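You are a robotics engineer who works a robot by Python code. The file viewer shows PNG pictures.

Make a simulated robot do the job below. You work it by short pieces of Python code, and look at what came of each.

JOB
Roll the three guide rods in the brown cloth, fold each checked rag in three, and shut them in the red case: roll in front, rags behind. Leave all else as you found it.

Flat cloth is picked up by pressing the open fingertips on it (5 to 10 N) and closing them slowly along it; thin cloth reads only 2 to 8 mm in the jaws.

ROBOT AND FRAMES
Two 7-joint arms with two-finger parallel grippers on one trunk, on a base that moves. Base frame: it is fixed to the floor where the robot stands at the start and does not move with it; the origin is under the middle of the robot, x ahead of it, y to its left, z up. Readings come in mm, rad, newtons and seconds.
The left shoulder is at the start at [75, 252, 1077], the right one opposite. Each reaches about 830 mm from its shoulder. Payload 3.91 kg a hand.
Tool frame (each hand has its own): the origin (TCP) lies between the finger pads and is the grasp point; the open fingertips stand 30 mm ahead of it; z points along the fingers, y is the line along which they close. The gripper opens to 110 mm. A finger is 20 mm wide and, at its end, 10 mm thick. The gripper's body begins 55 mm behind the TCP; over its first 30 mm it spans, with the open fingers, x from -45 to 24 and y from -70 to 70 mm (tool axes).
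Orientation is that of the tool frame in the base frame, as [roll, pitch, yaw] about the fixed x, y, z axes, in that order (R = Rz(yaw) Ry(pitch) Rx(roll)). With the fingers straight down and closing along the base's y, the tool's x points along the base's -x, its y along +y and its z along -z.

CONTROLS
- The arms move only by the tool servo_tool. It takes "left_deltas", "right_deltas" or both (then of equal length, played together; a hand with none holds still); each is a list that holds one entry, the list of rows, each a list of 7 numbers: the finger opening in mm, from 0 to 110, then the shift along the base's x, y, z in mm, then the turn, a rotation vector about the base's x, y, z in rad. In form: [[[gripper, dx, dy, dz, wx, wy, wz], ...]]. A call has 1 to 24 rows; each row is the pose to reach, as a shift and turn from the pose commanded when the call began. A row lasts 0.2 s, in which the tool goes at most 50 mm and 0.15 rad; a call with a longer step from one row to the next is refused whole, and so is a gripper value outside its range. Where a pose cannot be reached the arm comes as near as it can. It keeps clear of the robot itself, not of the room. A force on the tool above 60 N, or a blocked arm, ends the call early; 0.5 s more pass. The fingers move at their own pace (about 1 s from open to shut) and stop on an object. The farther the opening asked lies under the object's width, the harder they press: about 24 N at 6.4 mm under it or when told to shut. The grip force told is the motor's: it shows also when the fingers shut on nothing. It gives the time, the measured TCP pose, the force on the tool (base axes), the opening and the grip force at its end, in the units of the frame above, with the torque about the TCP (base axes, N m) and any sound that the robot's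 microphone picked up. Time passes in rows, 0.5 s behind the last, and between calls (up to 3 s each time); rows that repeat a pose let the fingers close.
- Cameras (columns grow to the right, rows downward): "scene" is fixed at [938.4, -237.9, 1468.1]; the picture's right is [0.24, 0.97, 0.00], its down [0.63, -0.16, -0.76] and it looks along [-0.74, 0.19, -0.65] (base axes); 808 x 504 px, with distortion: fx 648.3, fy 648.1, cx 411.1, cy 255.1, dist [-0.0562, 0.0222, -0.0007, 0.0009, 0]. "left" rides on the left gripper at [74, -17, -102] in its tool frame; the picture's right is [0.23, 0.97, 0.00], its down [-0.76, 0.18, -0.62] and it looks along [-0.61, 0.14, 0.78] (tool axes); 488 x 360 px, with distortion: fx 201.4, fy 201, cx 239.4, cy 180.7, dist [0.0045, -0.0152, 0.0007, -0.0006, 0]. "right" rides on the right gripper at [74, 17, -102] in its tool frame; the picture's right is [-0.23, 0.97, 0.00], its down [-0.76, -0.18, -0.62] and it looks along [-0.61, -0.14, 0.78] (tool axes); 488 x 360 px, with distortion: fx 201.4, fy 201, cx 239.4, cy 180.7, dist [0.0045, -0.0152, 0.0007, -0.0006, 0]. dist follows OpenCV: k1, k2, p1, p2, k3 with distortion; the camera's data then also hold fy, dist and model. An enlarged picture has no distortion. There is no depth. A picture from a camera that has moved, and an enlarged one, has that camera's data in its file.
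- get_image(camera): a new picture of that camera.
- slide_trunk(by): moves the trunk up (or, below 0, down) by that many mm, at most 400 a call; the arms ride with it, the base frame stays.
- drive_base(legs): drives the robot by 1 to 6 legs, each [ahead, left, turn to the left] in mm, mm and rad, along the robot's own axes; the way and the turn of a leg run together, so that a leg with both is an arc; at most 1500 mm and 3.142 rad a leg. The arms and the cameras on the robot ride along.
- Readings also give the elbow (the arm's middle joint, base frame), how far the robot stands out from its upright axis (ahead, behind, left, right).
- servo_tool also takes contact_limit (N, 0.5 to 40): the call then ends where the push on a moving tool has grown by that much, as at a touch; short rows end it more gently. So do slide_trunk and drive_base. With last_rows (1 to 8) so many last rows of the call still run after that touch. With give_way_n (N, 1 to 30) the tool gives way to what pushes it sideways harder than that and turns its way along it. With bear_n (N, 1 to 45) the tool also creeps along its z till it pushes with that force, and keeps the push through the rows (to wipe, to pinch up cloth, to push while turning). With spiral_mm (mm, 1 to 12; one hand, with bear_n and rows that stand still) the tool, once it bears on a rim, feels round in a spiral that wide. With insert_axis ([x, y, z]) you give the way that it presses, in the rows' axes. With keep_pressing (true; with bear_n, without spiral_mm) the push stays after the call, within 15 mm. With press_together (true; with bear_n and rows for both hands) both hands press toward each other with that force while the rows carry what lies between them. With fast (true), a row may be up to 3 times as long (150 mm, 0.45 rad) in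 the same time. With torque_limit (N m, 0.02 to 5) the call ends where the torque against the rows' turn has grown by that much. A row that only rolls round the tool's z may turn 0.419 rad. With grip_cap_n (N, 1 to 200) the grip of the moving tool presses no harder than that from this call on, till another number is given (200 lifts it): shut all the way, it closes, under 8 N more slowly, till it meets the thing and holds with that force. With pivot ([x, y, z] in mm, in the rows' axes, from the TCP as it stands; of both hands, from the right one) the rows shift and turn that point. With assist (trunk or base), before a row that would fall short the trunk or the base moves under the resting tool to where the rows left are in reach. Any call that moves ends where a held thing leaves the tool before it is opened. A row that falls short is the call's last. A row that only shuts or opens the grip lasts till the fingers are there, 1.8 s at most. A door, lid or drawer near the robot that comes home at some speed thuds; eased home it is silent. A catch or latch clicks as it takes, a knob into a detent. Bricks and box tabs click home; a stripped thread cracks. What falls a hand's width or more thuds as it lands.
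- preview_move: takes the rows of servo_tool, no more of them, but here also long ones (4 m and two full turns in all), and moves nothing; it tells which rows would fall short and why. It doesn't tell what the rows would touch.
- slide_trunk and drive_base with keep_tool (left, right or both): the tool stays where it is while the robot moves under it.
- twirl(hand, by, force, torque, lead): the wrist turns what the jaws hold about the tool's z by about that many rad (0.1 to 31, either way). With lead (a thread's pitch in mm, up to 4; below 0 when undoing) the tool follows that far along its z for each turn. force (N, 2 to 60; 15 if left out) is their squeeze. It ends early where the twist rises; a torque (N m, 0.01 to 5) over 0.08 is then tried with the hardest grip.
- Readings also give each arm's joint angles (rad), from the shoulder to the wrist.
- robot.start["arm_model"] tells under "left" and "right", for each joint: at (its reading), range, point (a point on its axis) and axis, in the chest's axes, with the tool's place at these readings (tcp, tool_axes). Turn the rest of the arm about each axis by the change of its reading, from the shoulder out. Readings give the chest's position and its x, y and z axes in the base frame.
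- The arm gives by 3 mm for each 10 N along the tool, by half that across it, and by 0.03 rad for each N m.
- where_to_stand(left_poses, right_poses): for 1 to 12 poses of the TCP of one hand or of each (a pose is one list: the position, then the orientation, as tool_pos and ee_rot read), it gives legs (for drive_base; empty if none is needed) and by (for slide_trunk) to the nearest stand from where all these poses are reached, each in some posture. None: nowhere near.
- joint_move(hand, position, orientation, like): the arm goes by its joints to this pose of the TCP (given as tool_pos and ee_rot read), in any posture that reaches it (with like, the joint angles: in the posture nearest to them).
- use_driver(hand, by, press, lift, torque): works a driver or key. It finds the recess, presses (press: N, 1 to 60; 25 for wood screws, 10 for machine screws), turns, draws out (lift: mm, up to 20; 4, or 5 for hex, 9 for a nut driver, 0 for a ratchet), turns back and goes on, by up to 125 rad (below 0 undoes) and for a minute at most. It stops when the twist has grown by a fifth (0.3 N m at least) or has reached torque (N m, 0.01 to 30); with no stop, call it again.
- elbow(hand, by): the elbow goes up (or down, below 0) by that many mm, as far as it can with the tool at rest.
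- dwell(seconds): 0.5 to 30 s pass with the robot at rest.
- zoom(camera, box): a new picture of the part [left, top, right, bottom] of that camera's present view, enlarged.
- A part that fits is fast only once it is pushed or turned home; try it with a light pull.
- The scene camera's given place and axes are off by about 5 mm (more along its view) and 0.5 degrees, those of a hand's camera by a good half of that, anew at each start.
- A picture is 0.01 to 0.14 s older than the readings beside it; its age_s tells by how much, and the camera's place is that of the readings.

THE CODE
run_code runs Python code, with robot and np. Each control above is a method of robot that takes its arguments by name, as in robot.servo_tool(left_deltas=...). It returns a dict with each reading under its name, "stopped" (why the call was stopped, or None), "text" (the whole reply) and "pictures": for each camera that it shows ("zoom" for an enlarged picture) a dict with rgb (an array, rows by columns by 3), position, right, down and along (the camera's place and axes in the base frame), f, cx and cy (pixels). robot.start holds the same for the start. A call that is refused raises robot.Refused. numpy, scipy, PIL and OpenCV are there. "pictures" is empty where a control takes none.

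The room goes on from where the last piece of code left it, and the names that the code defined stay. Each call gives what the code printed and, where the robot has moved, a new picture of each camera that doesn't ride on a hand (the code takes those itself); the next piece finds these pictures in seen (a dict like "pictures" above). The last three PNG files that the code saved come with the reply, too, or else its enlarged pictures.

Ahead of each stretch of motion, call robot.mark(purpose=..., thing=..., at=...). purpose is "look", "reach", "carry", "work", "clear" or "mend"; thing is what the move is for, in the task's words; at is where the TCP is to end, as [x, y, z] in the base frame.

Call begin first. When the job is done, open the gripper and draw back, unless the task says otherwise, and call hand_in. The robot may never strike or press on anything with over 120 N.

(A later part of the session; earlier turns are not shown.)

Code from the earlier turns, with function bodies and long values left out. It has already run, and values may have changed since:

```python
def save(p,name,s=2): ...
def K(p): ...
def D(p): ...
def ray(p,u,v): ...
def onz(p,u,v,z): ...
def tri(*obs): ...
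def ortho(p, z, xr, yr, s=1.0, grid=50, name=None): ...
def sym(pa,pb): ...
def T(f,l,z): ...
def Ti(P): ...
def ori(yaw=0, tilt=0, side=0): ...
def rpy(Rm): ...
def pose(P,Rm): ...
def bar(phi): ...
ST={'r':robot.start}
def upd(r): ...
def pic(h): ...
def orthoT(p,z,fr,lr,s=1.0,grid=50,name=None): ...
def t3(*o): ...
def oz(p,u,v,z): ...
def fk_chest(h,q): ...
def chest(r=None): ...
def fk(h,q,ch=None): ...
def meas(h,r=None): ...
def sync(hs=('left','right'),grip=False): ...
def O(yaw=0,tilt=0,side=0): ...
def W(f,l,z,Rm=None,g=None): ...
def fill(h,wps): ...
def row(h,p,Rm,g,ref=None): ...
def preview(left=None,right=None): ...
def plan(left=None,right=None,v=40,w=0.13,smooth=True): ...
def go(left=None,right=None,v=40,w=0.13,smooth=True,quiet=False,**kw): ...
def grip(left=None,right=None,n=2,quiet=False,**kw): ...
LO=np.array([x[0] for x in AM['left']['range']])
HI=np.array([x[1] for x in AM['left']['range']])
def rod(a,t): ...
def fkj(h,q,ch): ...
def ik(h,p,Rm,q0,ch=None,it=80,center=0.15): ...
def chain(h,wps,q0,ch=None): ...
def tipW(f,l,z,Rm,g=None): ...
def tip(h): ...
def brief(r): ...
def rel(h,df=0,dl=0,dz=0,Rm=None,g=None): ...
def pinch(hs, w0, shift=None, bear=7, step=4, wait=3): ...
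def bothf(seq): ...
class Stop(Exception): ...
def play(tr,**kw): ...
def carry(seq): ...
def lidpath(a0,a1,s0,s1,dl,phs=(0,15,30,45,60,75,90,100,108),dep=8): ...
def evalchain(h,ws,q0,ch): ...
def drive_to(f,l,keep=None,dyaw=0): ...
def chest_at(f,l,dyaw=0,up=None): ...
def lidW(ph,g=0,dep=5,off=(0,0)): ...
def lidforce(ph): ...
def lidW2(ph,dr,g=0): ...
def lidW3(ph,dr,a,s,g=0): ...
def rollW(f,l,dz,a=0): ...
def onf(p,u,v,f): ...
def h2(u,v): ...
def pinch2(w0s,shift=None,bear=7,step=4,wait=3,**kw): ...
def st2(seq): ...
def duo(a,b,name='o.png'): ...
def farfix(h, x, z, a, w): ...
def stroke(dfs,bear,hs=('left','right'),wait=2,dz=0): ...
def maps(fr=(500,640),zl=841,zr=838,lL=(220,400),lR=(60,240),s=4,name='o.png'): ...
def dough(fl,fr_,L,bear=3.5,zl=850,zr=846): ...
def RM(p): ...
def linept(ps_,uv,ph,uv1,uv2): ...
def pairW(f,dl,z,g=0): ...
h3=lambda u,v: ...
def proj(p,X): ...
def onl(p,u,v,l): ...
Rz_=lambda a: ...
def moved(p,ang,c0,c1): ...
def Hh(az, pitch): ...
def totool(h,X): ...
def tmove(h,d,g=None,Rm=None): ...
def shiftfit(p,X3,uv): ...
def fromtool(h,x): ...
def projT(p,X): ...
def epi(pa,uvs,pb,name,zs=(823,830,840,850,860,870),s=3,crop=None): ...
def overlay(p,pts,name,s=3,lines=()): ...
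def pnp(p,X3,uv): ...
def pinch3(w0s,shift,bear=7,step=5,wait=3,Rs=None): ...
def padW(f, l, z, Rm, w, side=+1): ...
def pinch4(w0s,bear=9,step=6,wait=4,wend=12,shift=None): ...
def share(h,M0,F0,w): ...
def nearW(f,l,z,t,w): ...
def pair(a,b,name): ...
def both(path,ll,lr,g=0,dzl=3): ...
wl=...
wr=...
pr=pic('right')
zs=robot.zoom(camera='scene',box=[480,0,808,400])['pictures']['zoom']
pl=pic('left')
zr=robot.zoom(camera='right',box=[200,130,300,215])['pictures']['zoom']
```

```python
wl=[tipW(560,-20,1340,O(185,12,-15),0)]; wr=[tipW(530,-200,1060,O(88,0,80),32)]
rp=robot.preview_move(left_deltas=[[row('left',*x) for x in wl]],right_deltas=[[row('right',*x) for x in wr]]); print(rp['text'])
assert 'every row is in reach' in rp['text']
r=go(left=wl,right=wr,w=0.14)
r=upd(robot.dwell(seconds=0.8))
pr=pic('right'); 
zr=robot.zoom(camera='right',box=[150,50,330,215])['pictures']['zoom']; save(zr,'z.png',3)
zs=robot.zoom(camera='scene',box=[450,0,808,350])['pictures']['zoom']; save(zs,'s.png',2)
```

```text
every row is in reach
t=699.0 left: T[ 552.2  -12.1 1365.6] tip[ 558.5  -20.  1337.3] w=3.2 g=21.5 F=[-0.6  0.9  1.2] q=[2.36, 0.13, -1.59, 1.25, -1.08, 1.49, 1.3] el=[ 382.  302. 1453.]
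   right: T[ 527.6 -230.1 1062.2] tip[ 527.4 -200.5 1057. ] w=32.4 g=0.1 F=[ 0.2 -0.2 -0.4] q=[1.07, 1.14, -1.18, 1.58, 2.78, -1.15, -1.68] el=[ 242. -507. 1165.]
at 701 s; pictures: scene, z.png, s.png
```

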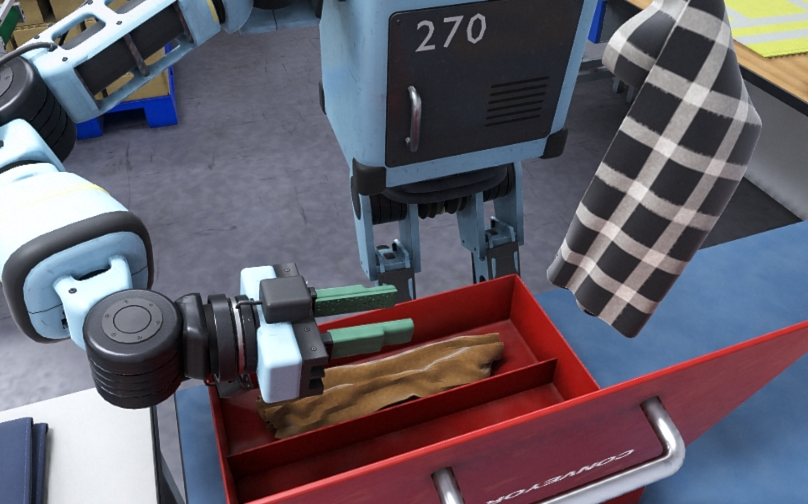

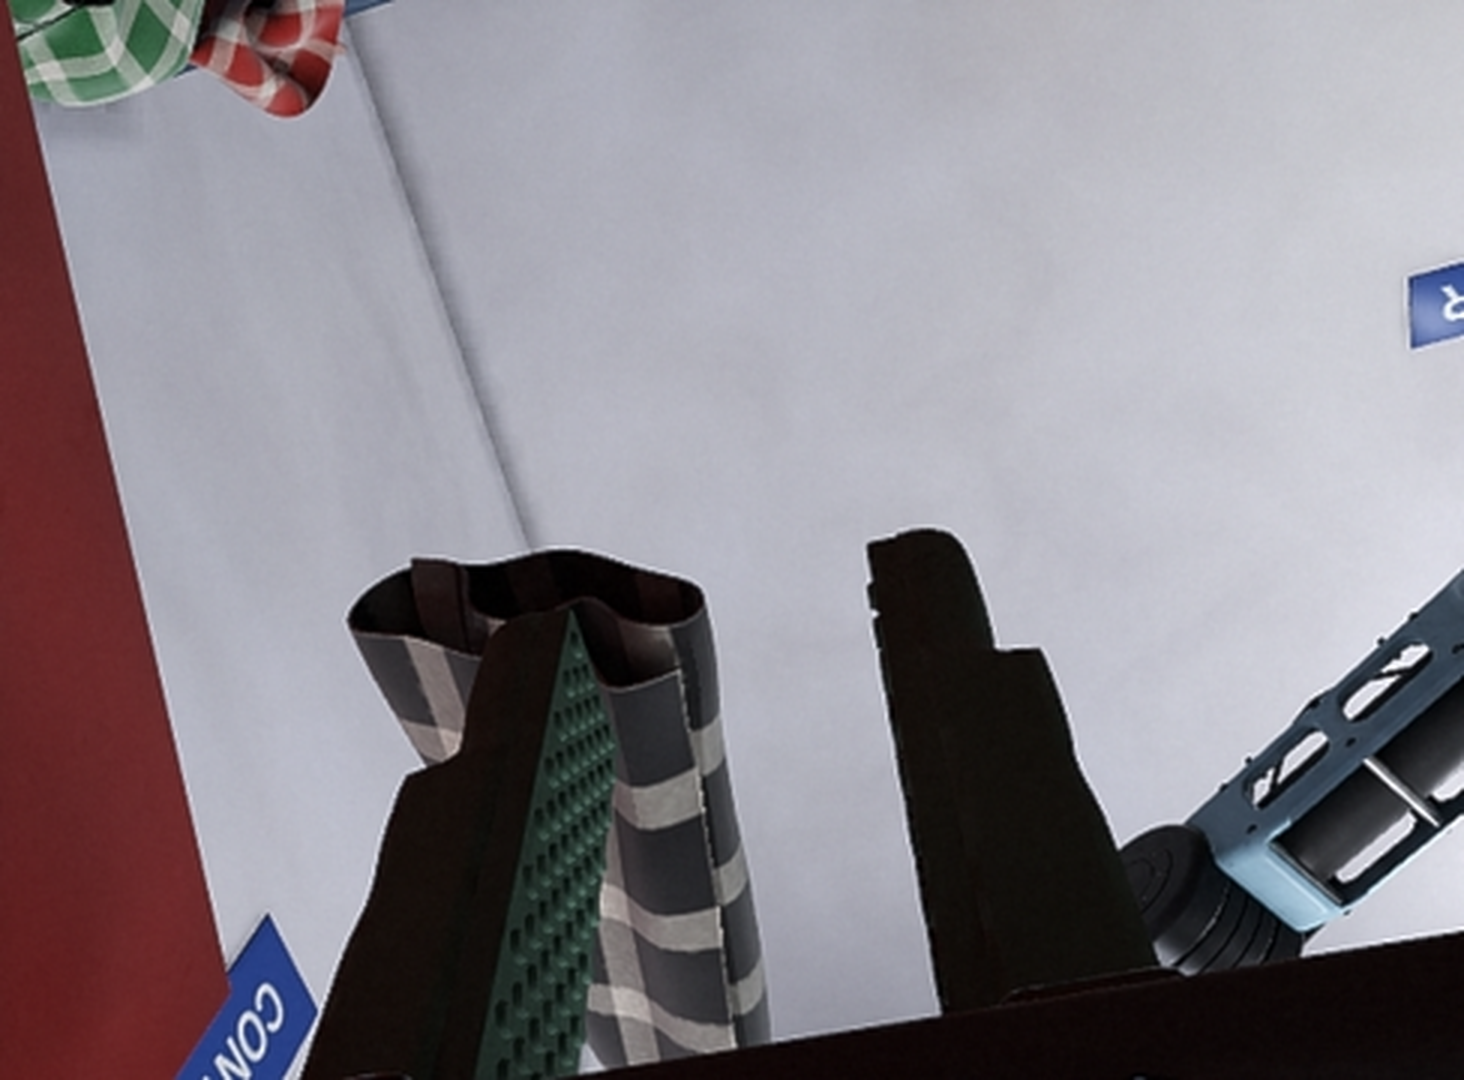

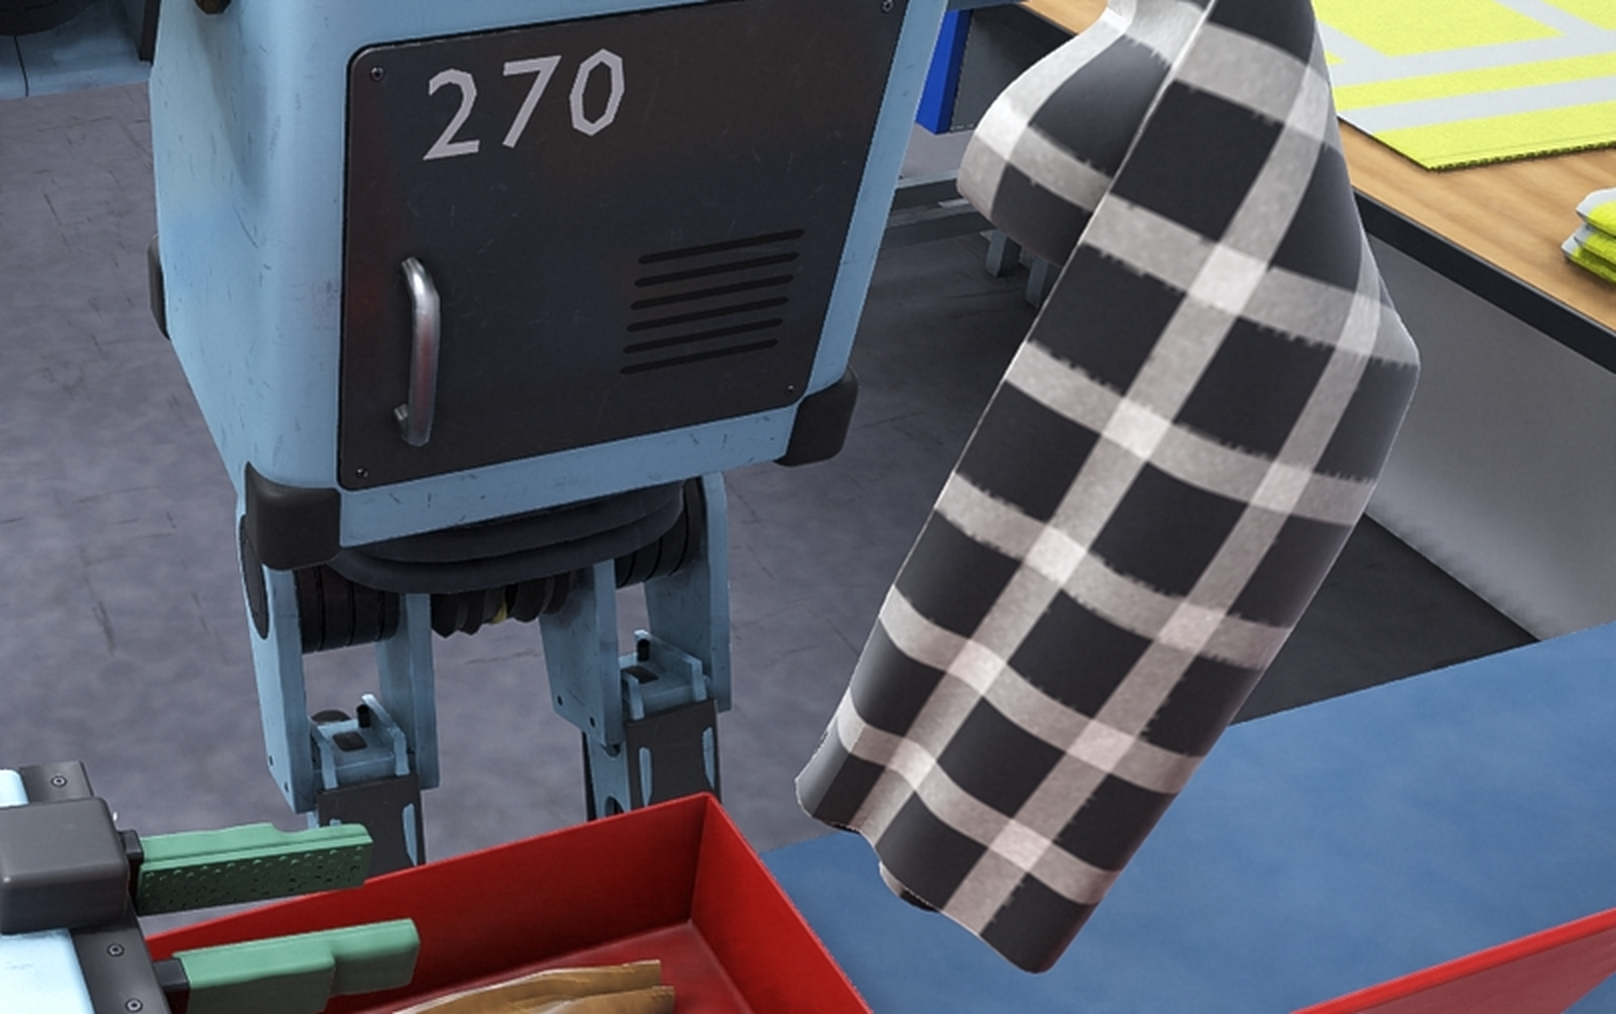

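```python
zr2=robot.zoom(camera='right',box=[185,125,250,175])['pictures']['zoom']; save(zr2,'z.png',3)
zs2=robot.zoom(camera='scene',box=[535,255,675,345])['pictures']['zoom']; save(zs2,'s.png',2)
for nm,a,b in [('fold2',(350,620),(1040,972)),('A',(680,670),(798,782)),('A hem',(610,685),(815,820)),('C',(415,560),(925,910)),('C2',(465,565),(885,885))]:
    print(nm,t3((zr,*h3(*a)),(zs,*h2(*b))))
```

```text
fold2 (array([ 635.8,  -42.9, 1079.4]), [1.9, 1.9])
A (array([ 556.1,  -80.2, 1097.7]), [3.0, 3.0])
A hem (array([ 571.3,  -82.7, 1096.3]), [3.2, 3.2])
C (array([ 604.5,  -58.1, 1070.6]), [4.6, 4.6])
C2 (array([ 592.4,  -64.8, 1072.7]), [4.1, 4.1])
at 702 s; pictures: z.png, s.png
```

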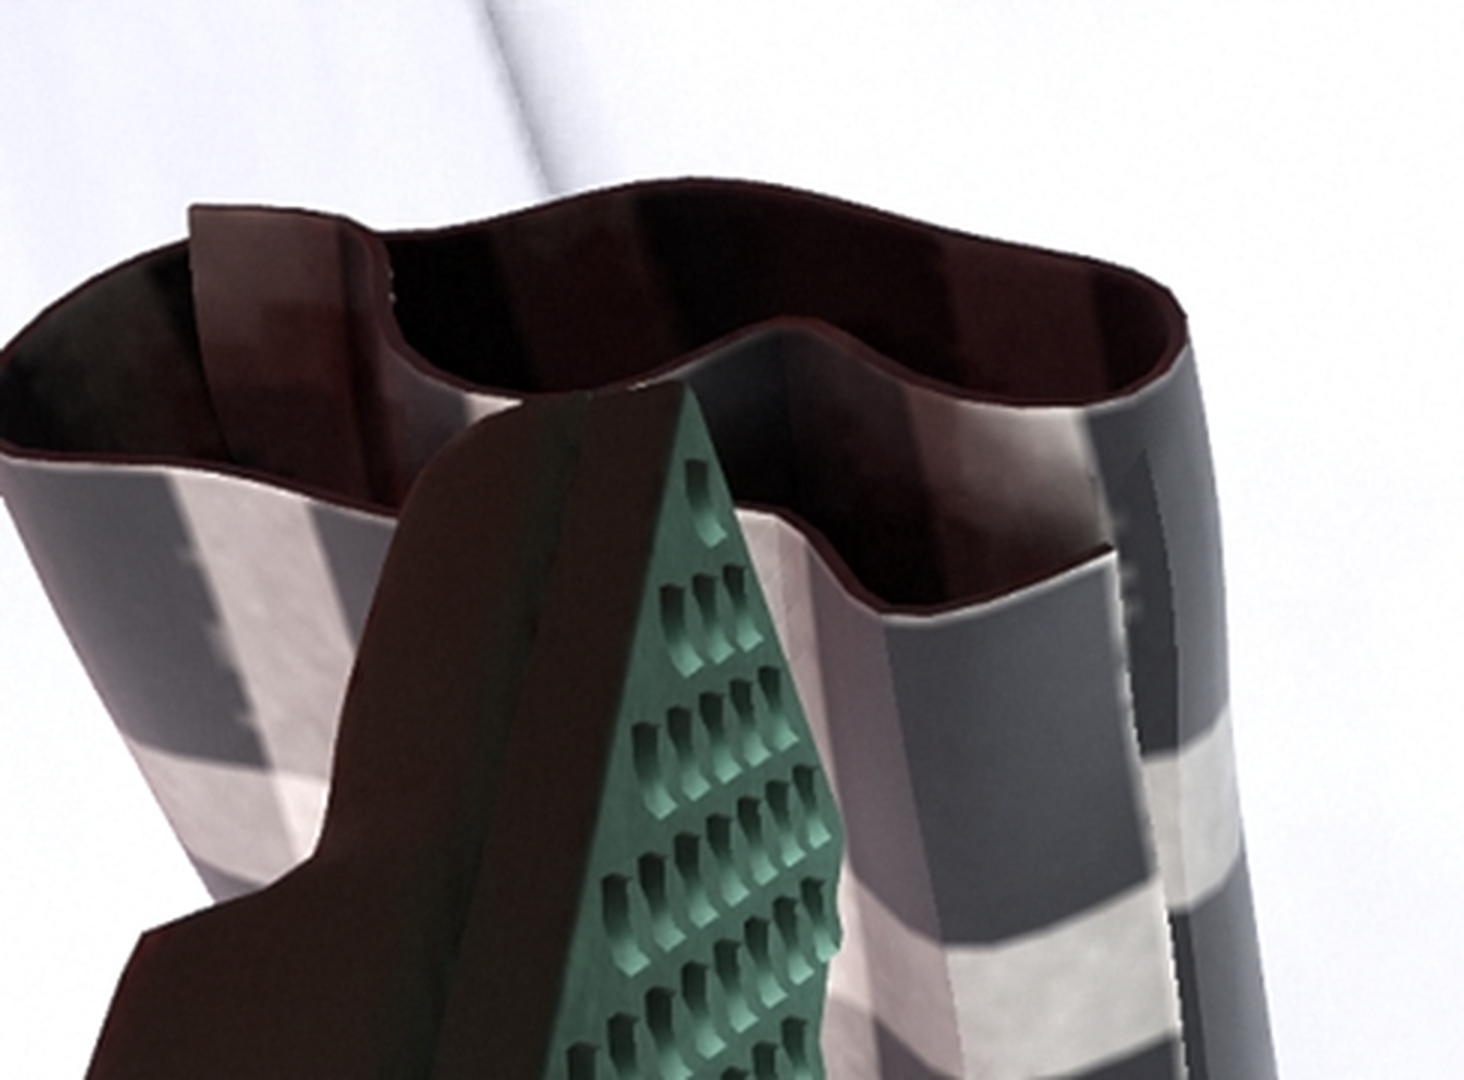

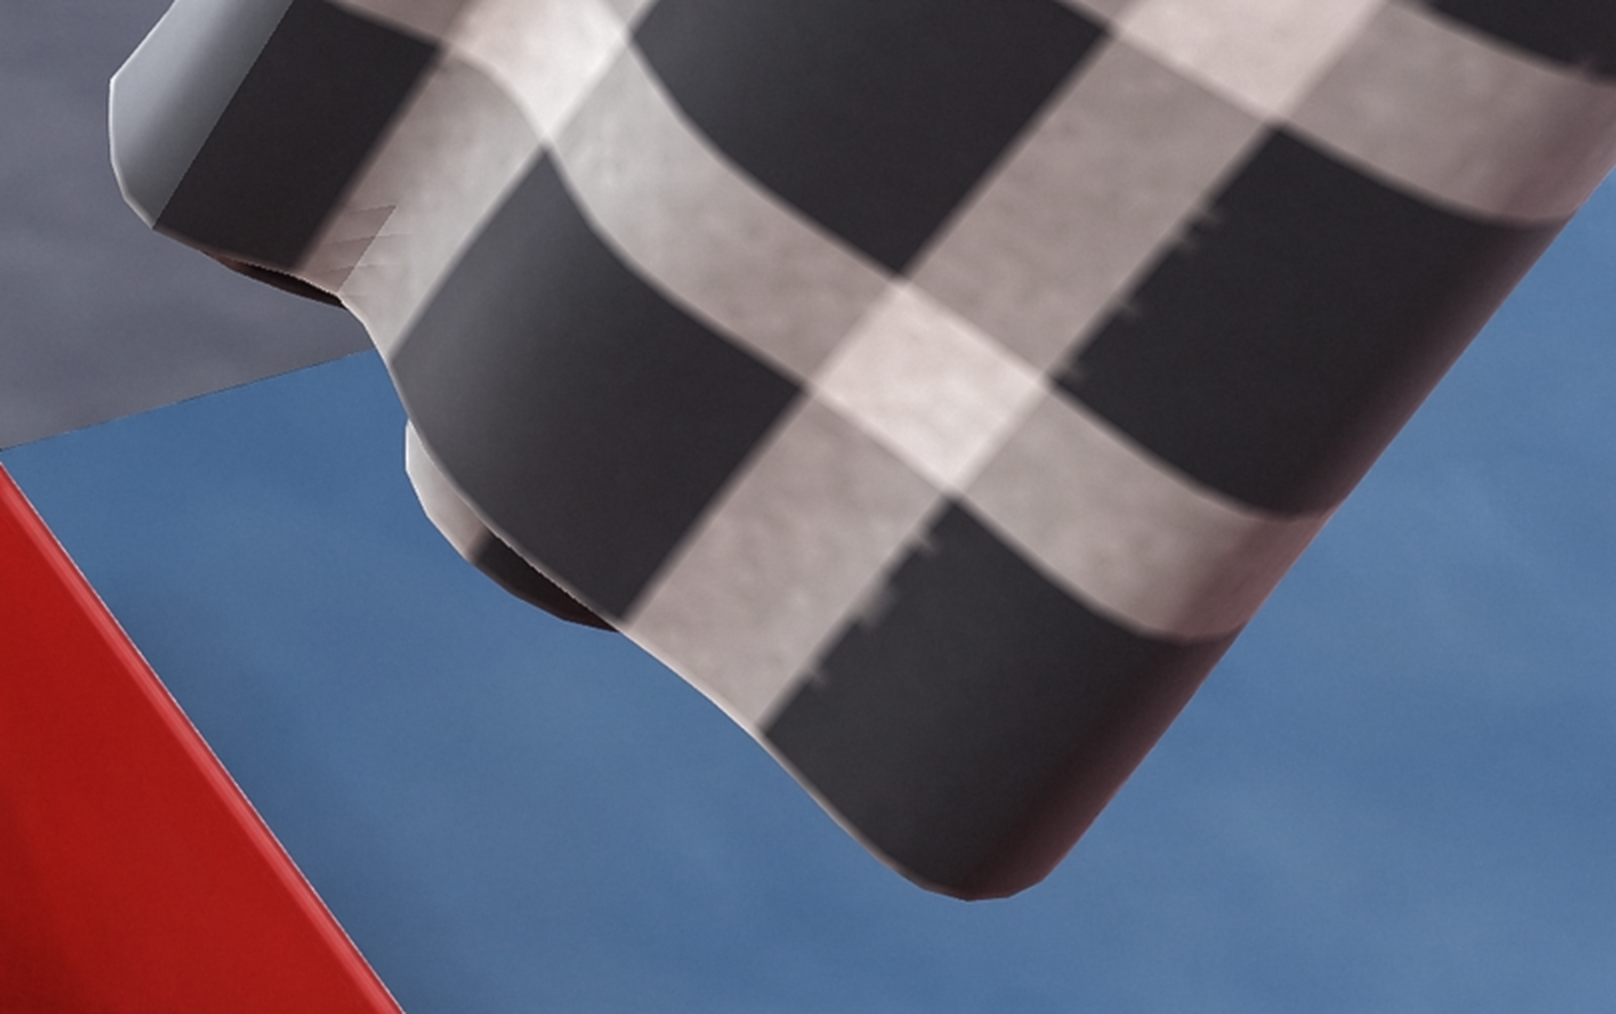

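```python
zl=robot.zoom(camera='left',box=[175,30,335,190])['pictures']['zoom']; save(zl,'l.png',3)
zs2=robot.zoom(camera='scene',box=[580,0,780,130])['pictures']['zoom']; save(zs2,'s.png',2)
```

```text
at 702 s; pictures: l.png, s.png
```

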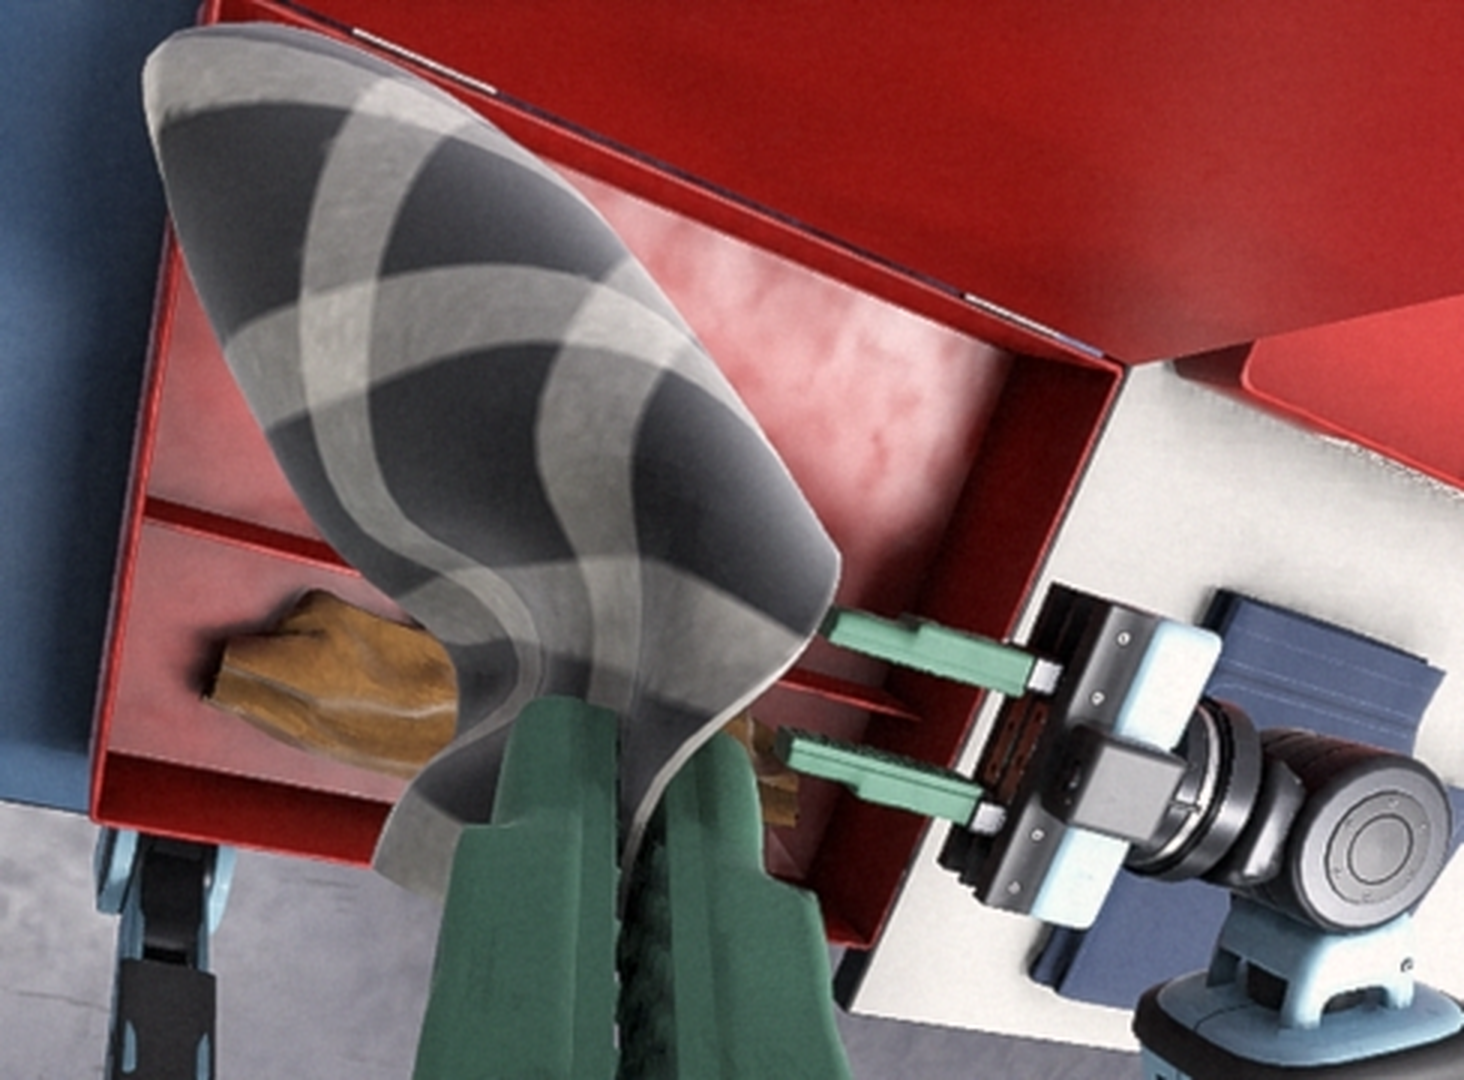

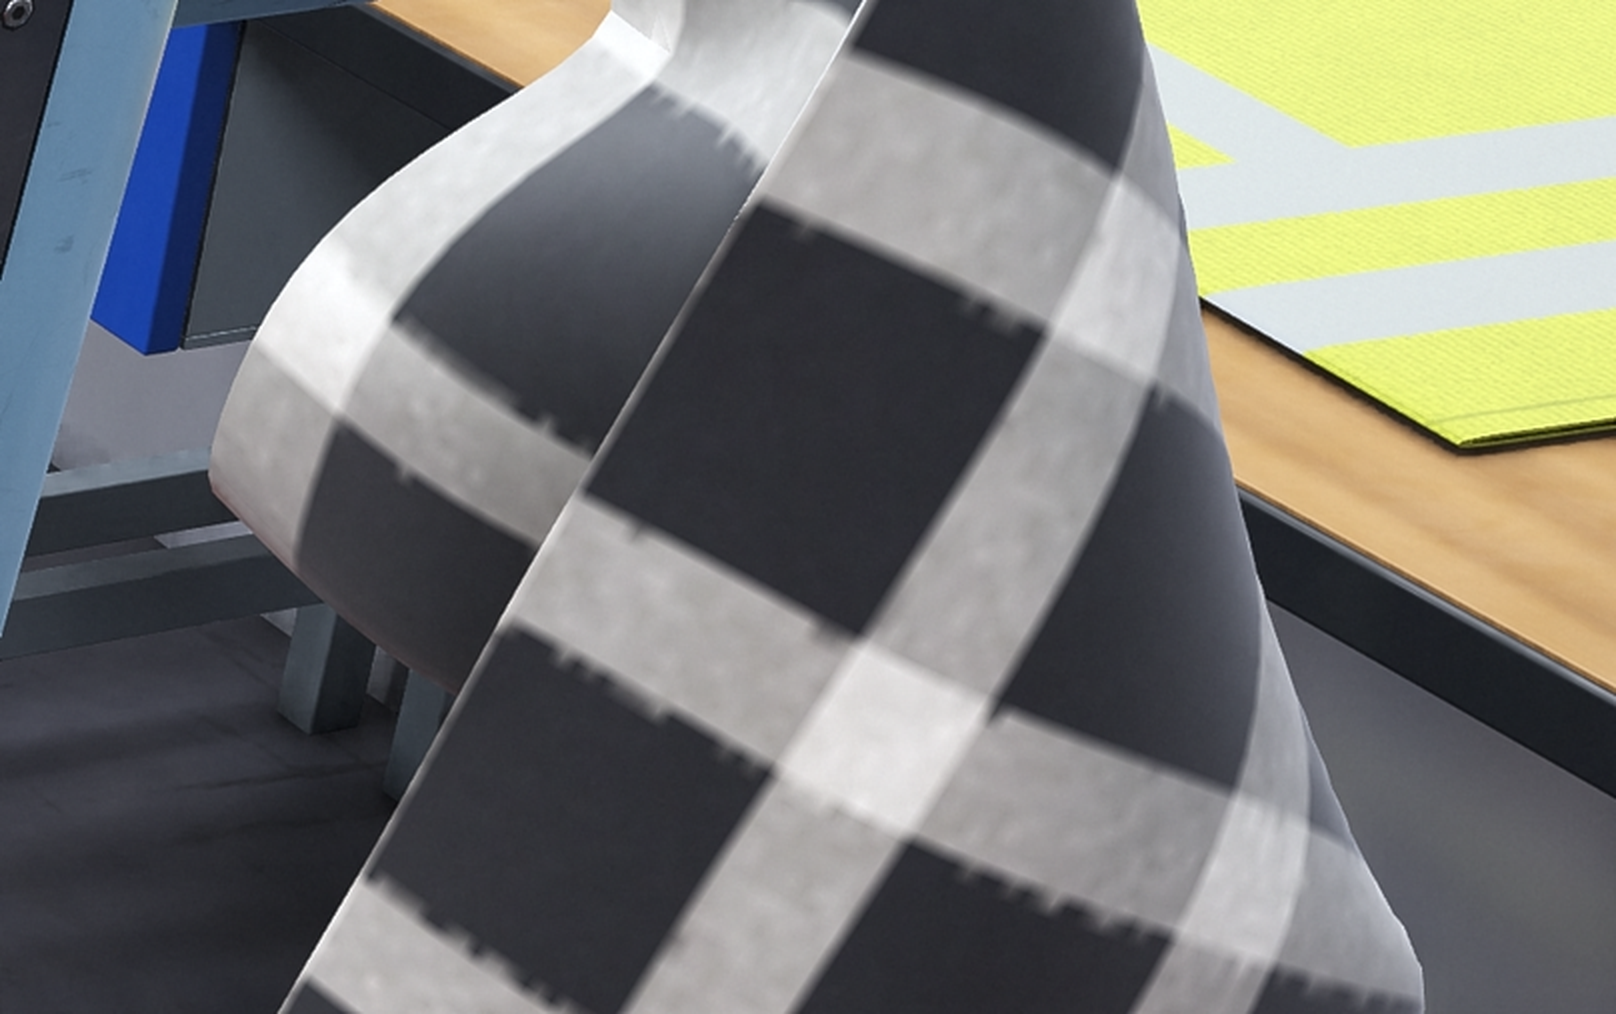

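```python
def Hu(az,pitch): return Rz_(az-90)@O(90,0,90-pitch)
wl=[tipW(560,-20,1340,O(235,12,-15),0)]; wr=[tipW(540,-112,1125,Hu(58,18),24)]
chain('left',wl,ST['r']['left_joint angles']); chain('right',wr+[tipW(592,-28,1125,Hu(58,18),24),tipW(560,-230,1130,Hu(70,18),24)],ST['r']['right_joint angles'])
rp=robot.preview_move(left_deltas=[[row('left',*x) for x in wl]],right_deltas=[[row('right',*x) for x in wr]]); print(rp['text'])
assert 'every row is in reach' in rp['text']
r=go(left=wl,right=wr,w=0.12,v=25)
r=upd(robot.dwell(seconds=0.6))
zr=robot.zoom(camera='right',box=[150,60,330,215])['pictures']['zoom']; save(zr,'z.png',3)
zs=robot.zoom(camera='scene',box=[450,0,808,350])['pictures']['zoom']; save(zs,'s.png',2)
```

```text
[ 554.  -12. 1368.] [ 2.38  0.12 -1.61  1.23 -1.06  1.5   2.16] err 0 margin 0.51 [ 380.  298. 1457.]
   [ 525. -136. 1134.] [ 1.    1.21 -0.96  2.24  1.53 -0.4  -0.21] err 0 margin 0.28 [ 223. -518. 1175.]
   [ 577.  -52. 1134.] [ 1.06  0.85 -0.96  2.08  1.18 -0.58  0.05] err 0 margin 0.44 [ 306. -449. 1122.]
   [ 550. -257. 1139.] [ 0.54  0.96 -0.12  1.83  2.04 -1.16 -0.92] err 0 margin 0.68 [ 207. -485. 1086.]
every row is in reach
t=703.9 left: T[ 551.8  -12.3 1366. ] tip[ 558.2  -20.  1337.7] w=3.2 g=21.9 F=[-1.2  0.9  1.1] q=[2.44, 0.13, -1.72, 1.25, -0.97, 1.42, 2.13] el=[ 368.  300. 1471.]
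   right: T[ 522.7 -137.2 1132.2] tip[ 537.5 -112.9 1122.8] w=23.5 g=0.0 F=[-0.2 -0.6 -0.1] q=[1.39, 1.27, -1.41, 2.24, 1.63, -0.26, -0.24] el=[ 228. -524. 1217.]
at 706 s; pictures: scene, z.png, s.png
```

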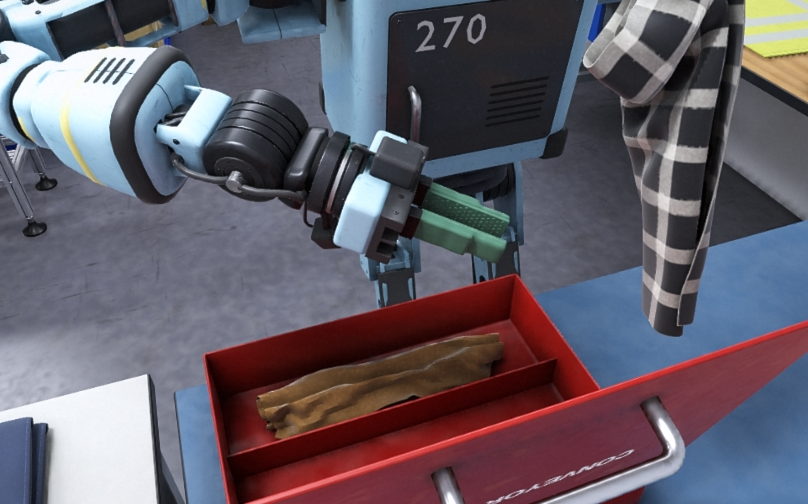

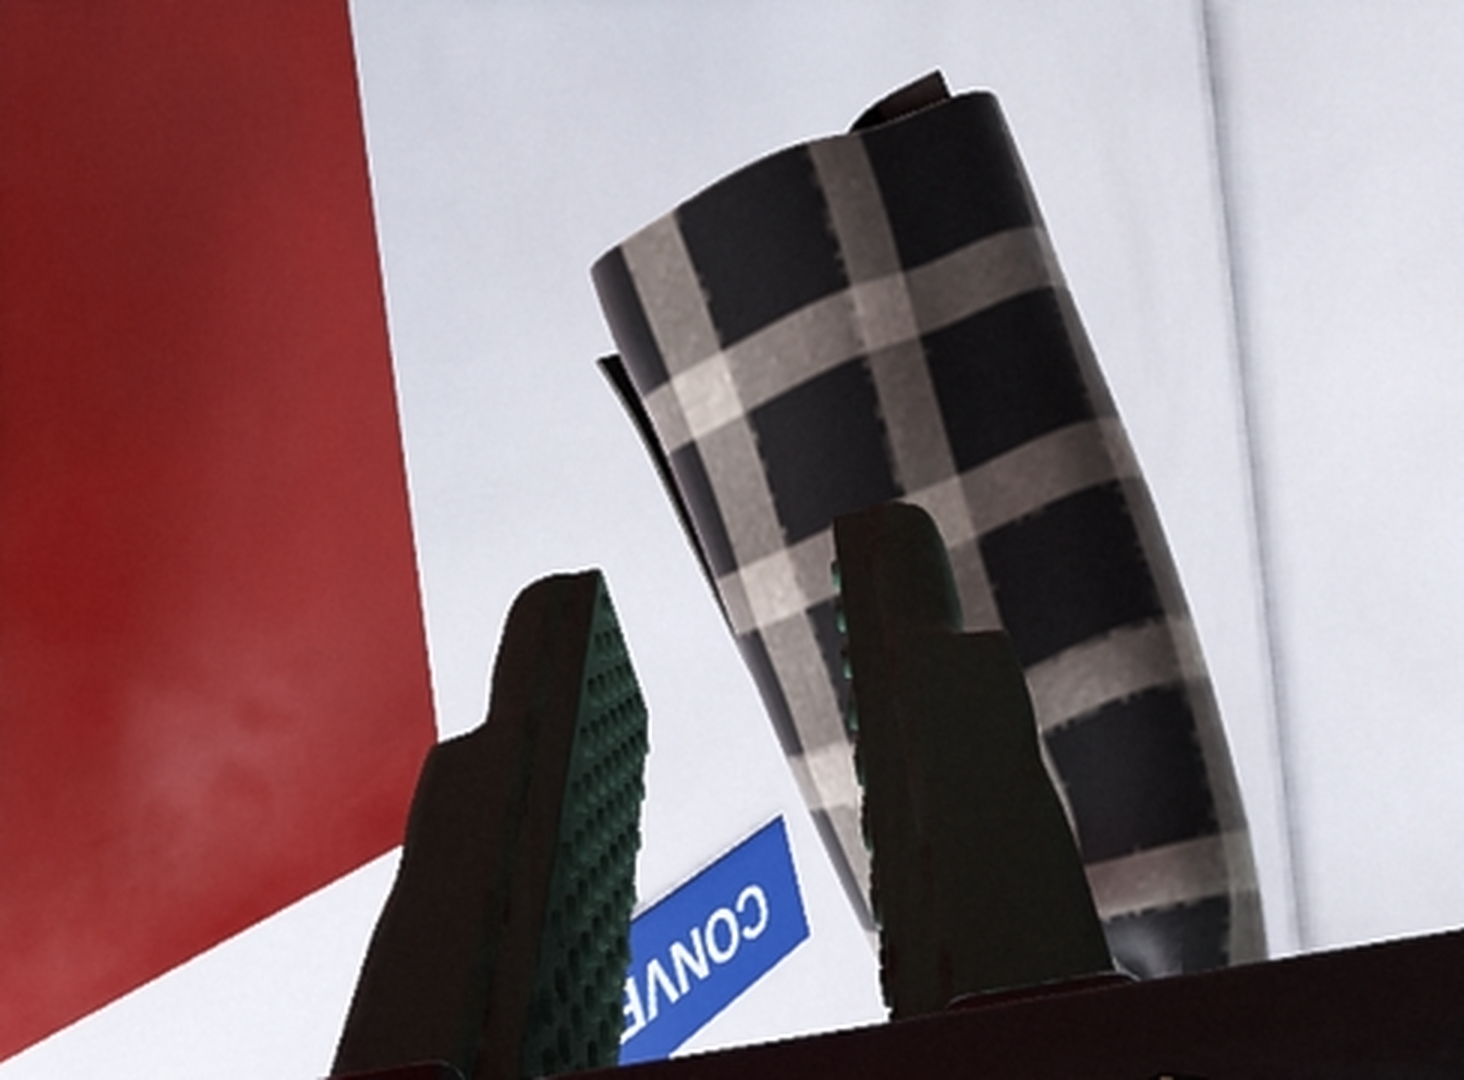

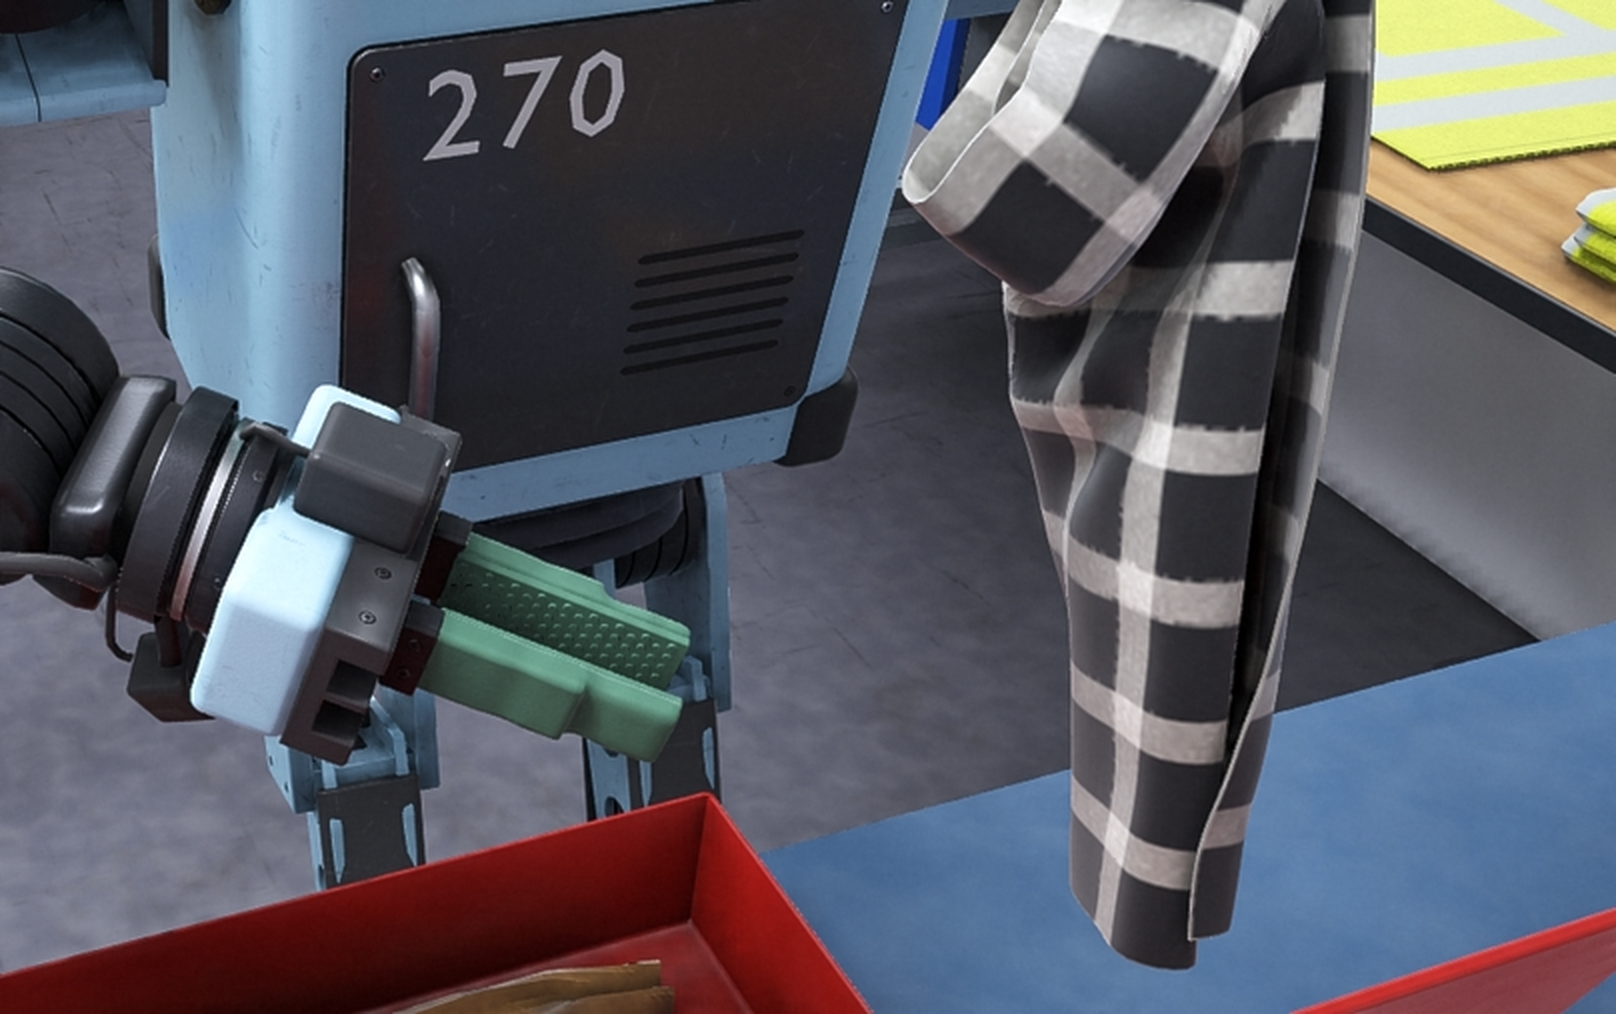

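```python
for nm,a,b in [('f1 bottom',(592,268),(1195,962)),('s1',(658,422),(1192,874)),('s2',(726,606),(1224,746)),('s3',(800,783),(1245,608)),('A',(598,358),(1192,938)),
               ('stripe a bottom',(648,228),(1103,928)),('stripe a s2',(755,575),(1125,705)),('f2',(997,92),(1070,888))]:
    print(nm,t3((zr,*h3(*a)),(zs,*h2(*b))))
pl=pic('left'); save(pl,'l.png',2)
```

```text
f1 bottom (array([ 645.4,    5.5, 1074.2]), [1.2, 1.2])
s1 (array([ 636. ,    1.7, 1104.9]), [2.8, 2.8])
s2 (array([ 629.6,    3.2, 1145.4]), [1.7, 1.7])
s3 (array([ 620.3,    2.9, 1185.6]), [1.9, 1.9])
A (array([ 6.4590e+02, -7.0000e-01,  1.0899e+03]), [3.2, 3.2])
stripe a bottom (array([ 620.6,   -6.7, 1070.3]), [2.5, 2.5])
stripe a s2 (array([ 606.6,  -10.5, 1140. ]), [2.8, 2.8])
f2 (array([ 572.4,   22.2, 1052.4]), [17.1, 17.1])
at 709 s; pictures: l.png
```

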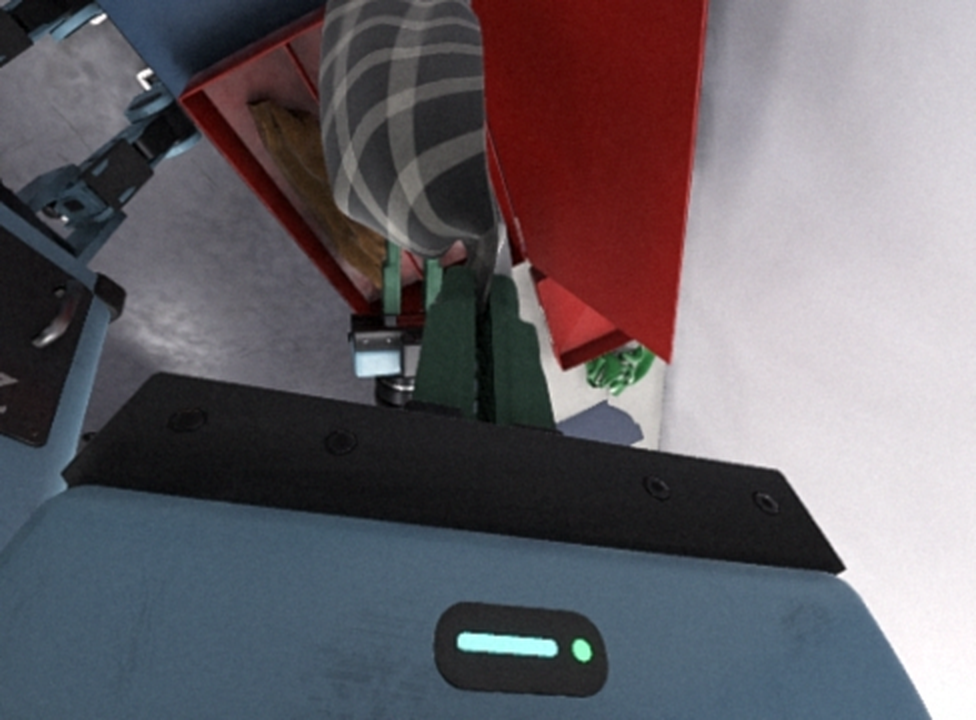

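```python
RLh=Rz_(-45)@O(235,12,-15)
wl=[tipW(535,-10,1335,RLh,0)]; wr=[tipW(578,-105,1165,Hu(80,15),26)]
chain('left',wl,ST['r']['left_joint angles']); chain('right',wr+[tipW(594,-20,1145,Hu(80,15),24),tipW(560,-200,1130,Hu(80,15),24)],ST['r']['right_joint angles'])
rp=robot.preview_move(left_deltas=[[row('left',*x) for x in wl]],right_deltas=[[row('right',*x) for x in wr]]); print(rp['text'])
assert 'every row is in reach' in rp['text']
r=go(left=wl,right=wr,w=0.1,v=25)
r=upd(robot.dwell(seconds=0.6))
zr=robot.zoom(camera='right',box=[150,50,330,215])['pictures']['zoom']; save(zr,'z.png',3)
zs=robot.zoom(camera='scene',box=[450,0,808,350])['pictures']['zoom']; save(zs,'s.png',2)
```

```text
[ 536.   -0. 1363.] [ 2.34  0.16 -1.61  1.19 -0.84  1.56  1.33] err 0 margin 0.45 [ 387.  311. 1446.]
   [ 573. -134. 1173.] [ 0.89  0.79 -0.48  1.8   2.   -1.1  -0.82] err 0 margin 0.71 [ 292. -442. 1091.]
   [ 589.  -49. 1153.] [ 0.99  0.65 -0.68  1.78  1.85 -0.95 -0.75] err 0 margin 0.74 [ 329. -402. 1086.]
   [ 555. -229. 1138.] [ 0.67  0.87 -0.23  1.73  2.12 -1.28 -1.03] err 0 margin 0.73 [ 240. -466. 1078.]
every row is in reach
t=711.4 left: T[ 5.3450e+02 -2.0000e-01  1.3619e+03] tip[ 533.7  -10.3 1333.7] w=3.2 g=21.2 F=[-0.8  0.8  1.4] q=[2.29, 0.17, -1.53, 1.21, -0.91, 1.58, 1.37] el=[ 394.  315. 1434.]
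   right: T[ 571.6 -134.6 1170. ] tip[ 576.3 -106.  1162.1] w=26.5 g=0.1 F=[ 0.1 -0.3  0.2] q=[1.28, 1.03, -1.09, 1.8, 2.43, -0.82, -1.1] el=[ 288. -488. 1183.]
at 713 s; pictures: scene, z.png, s.png
```

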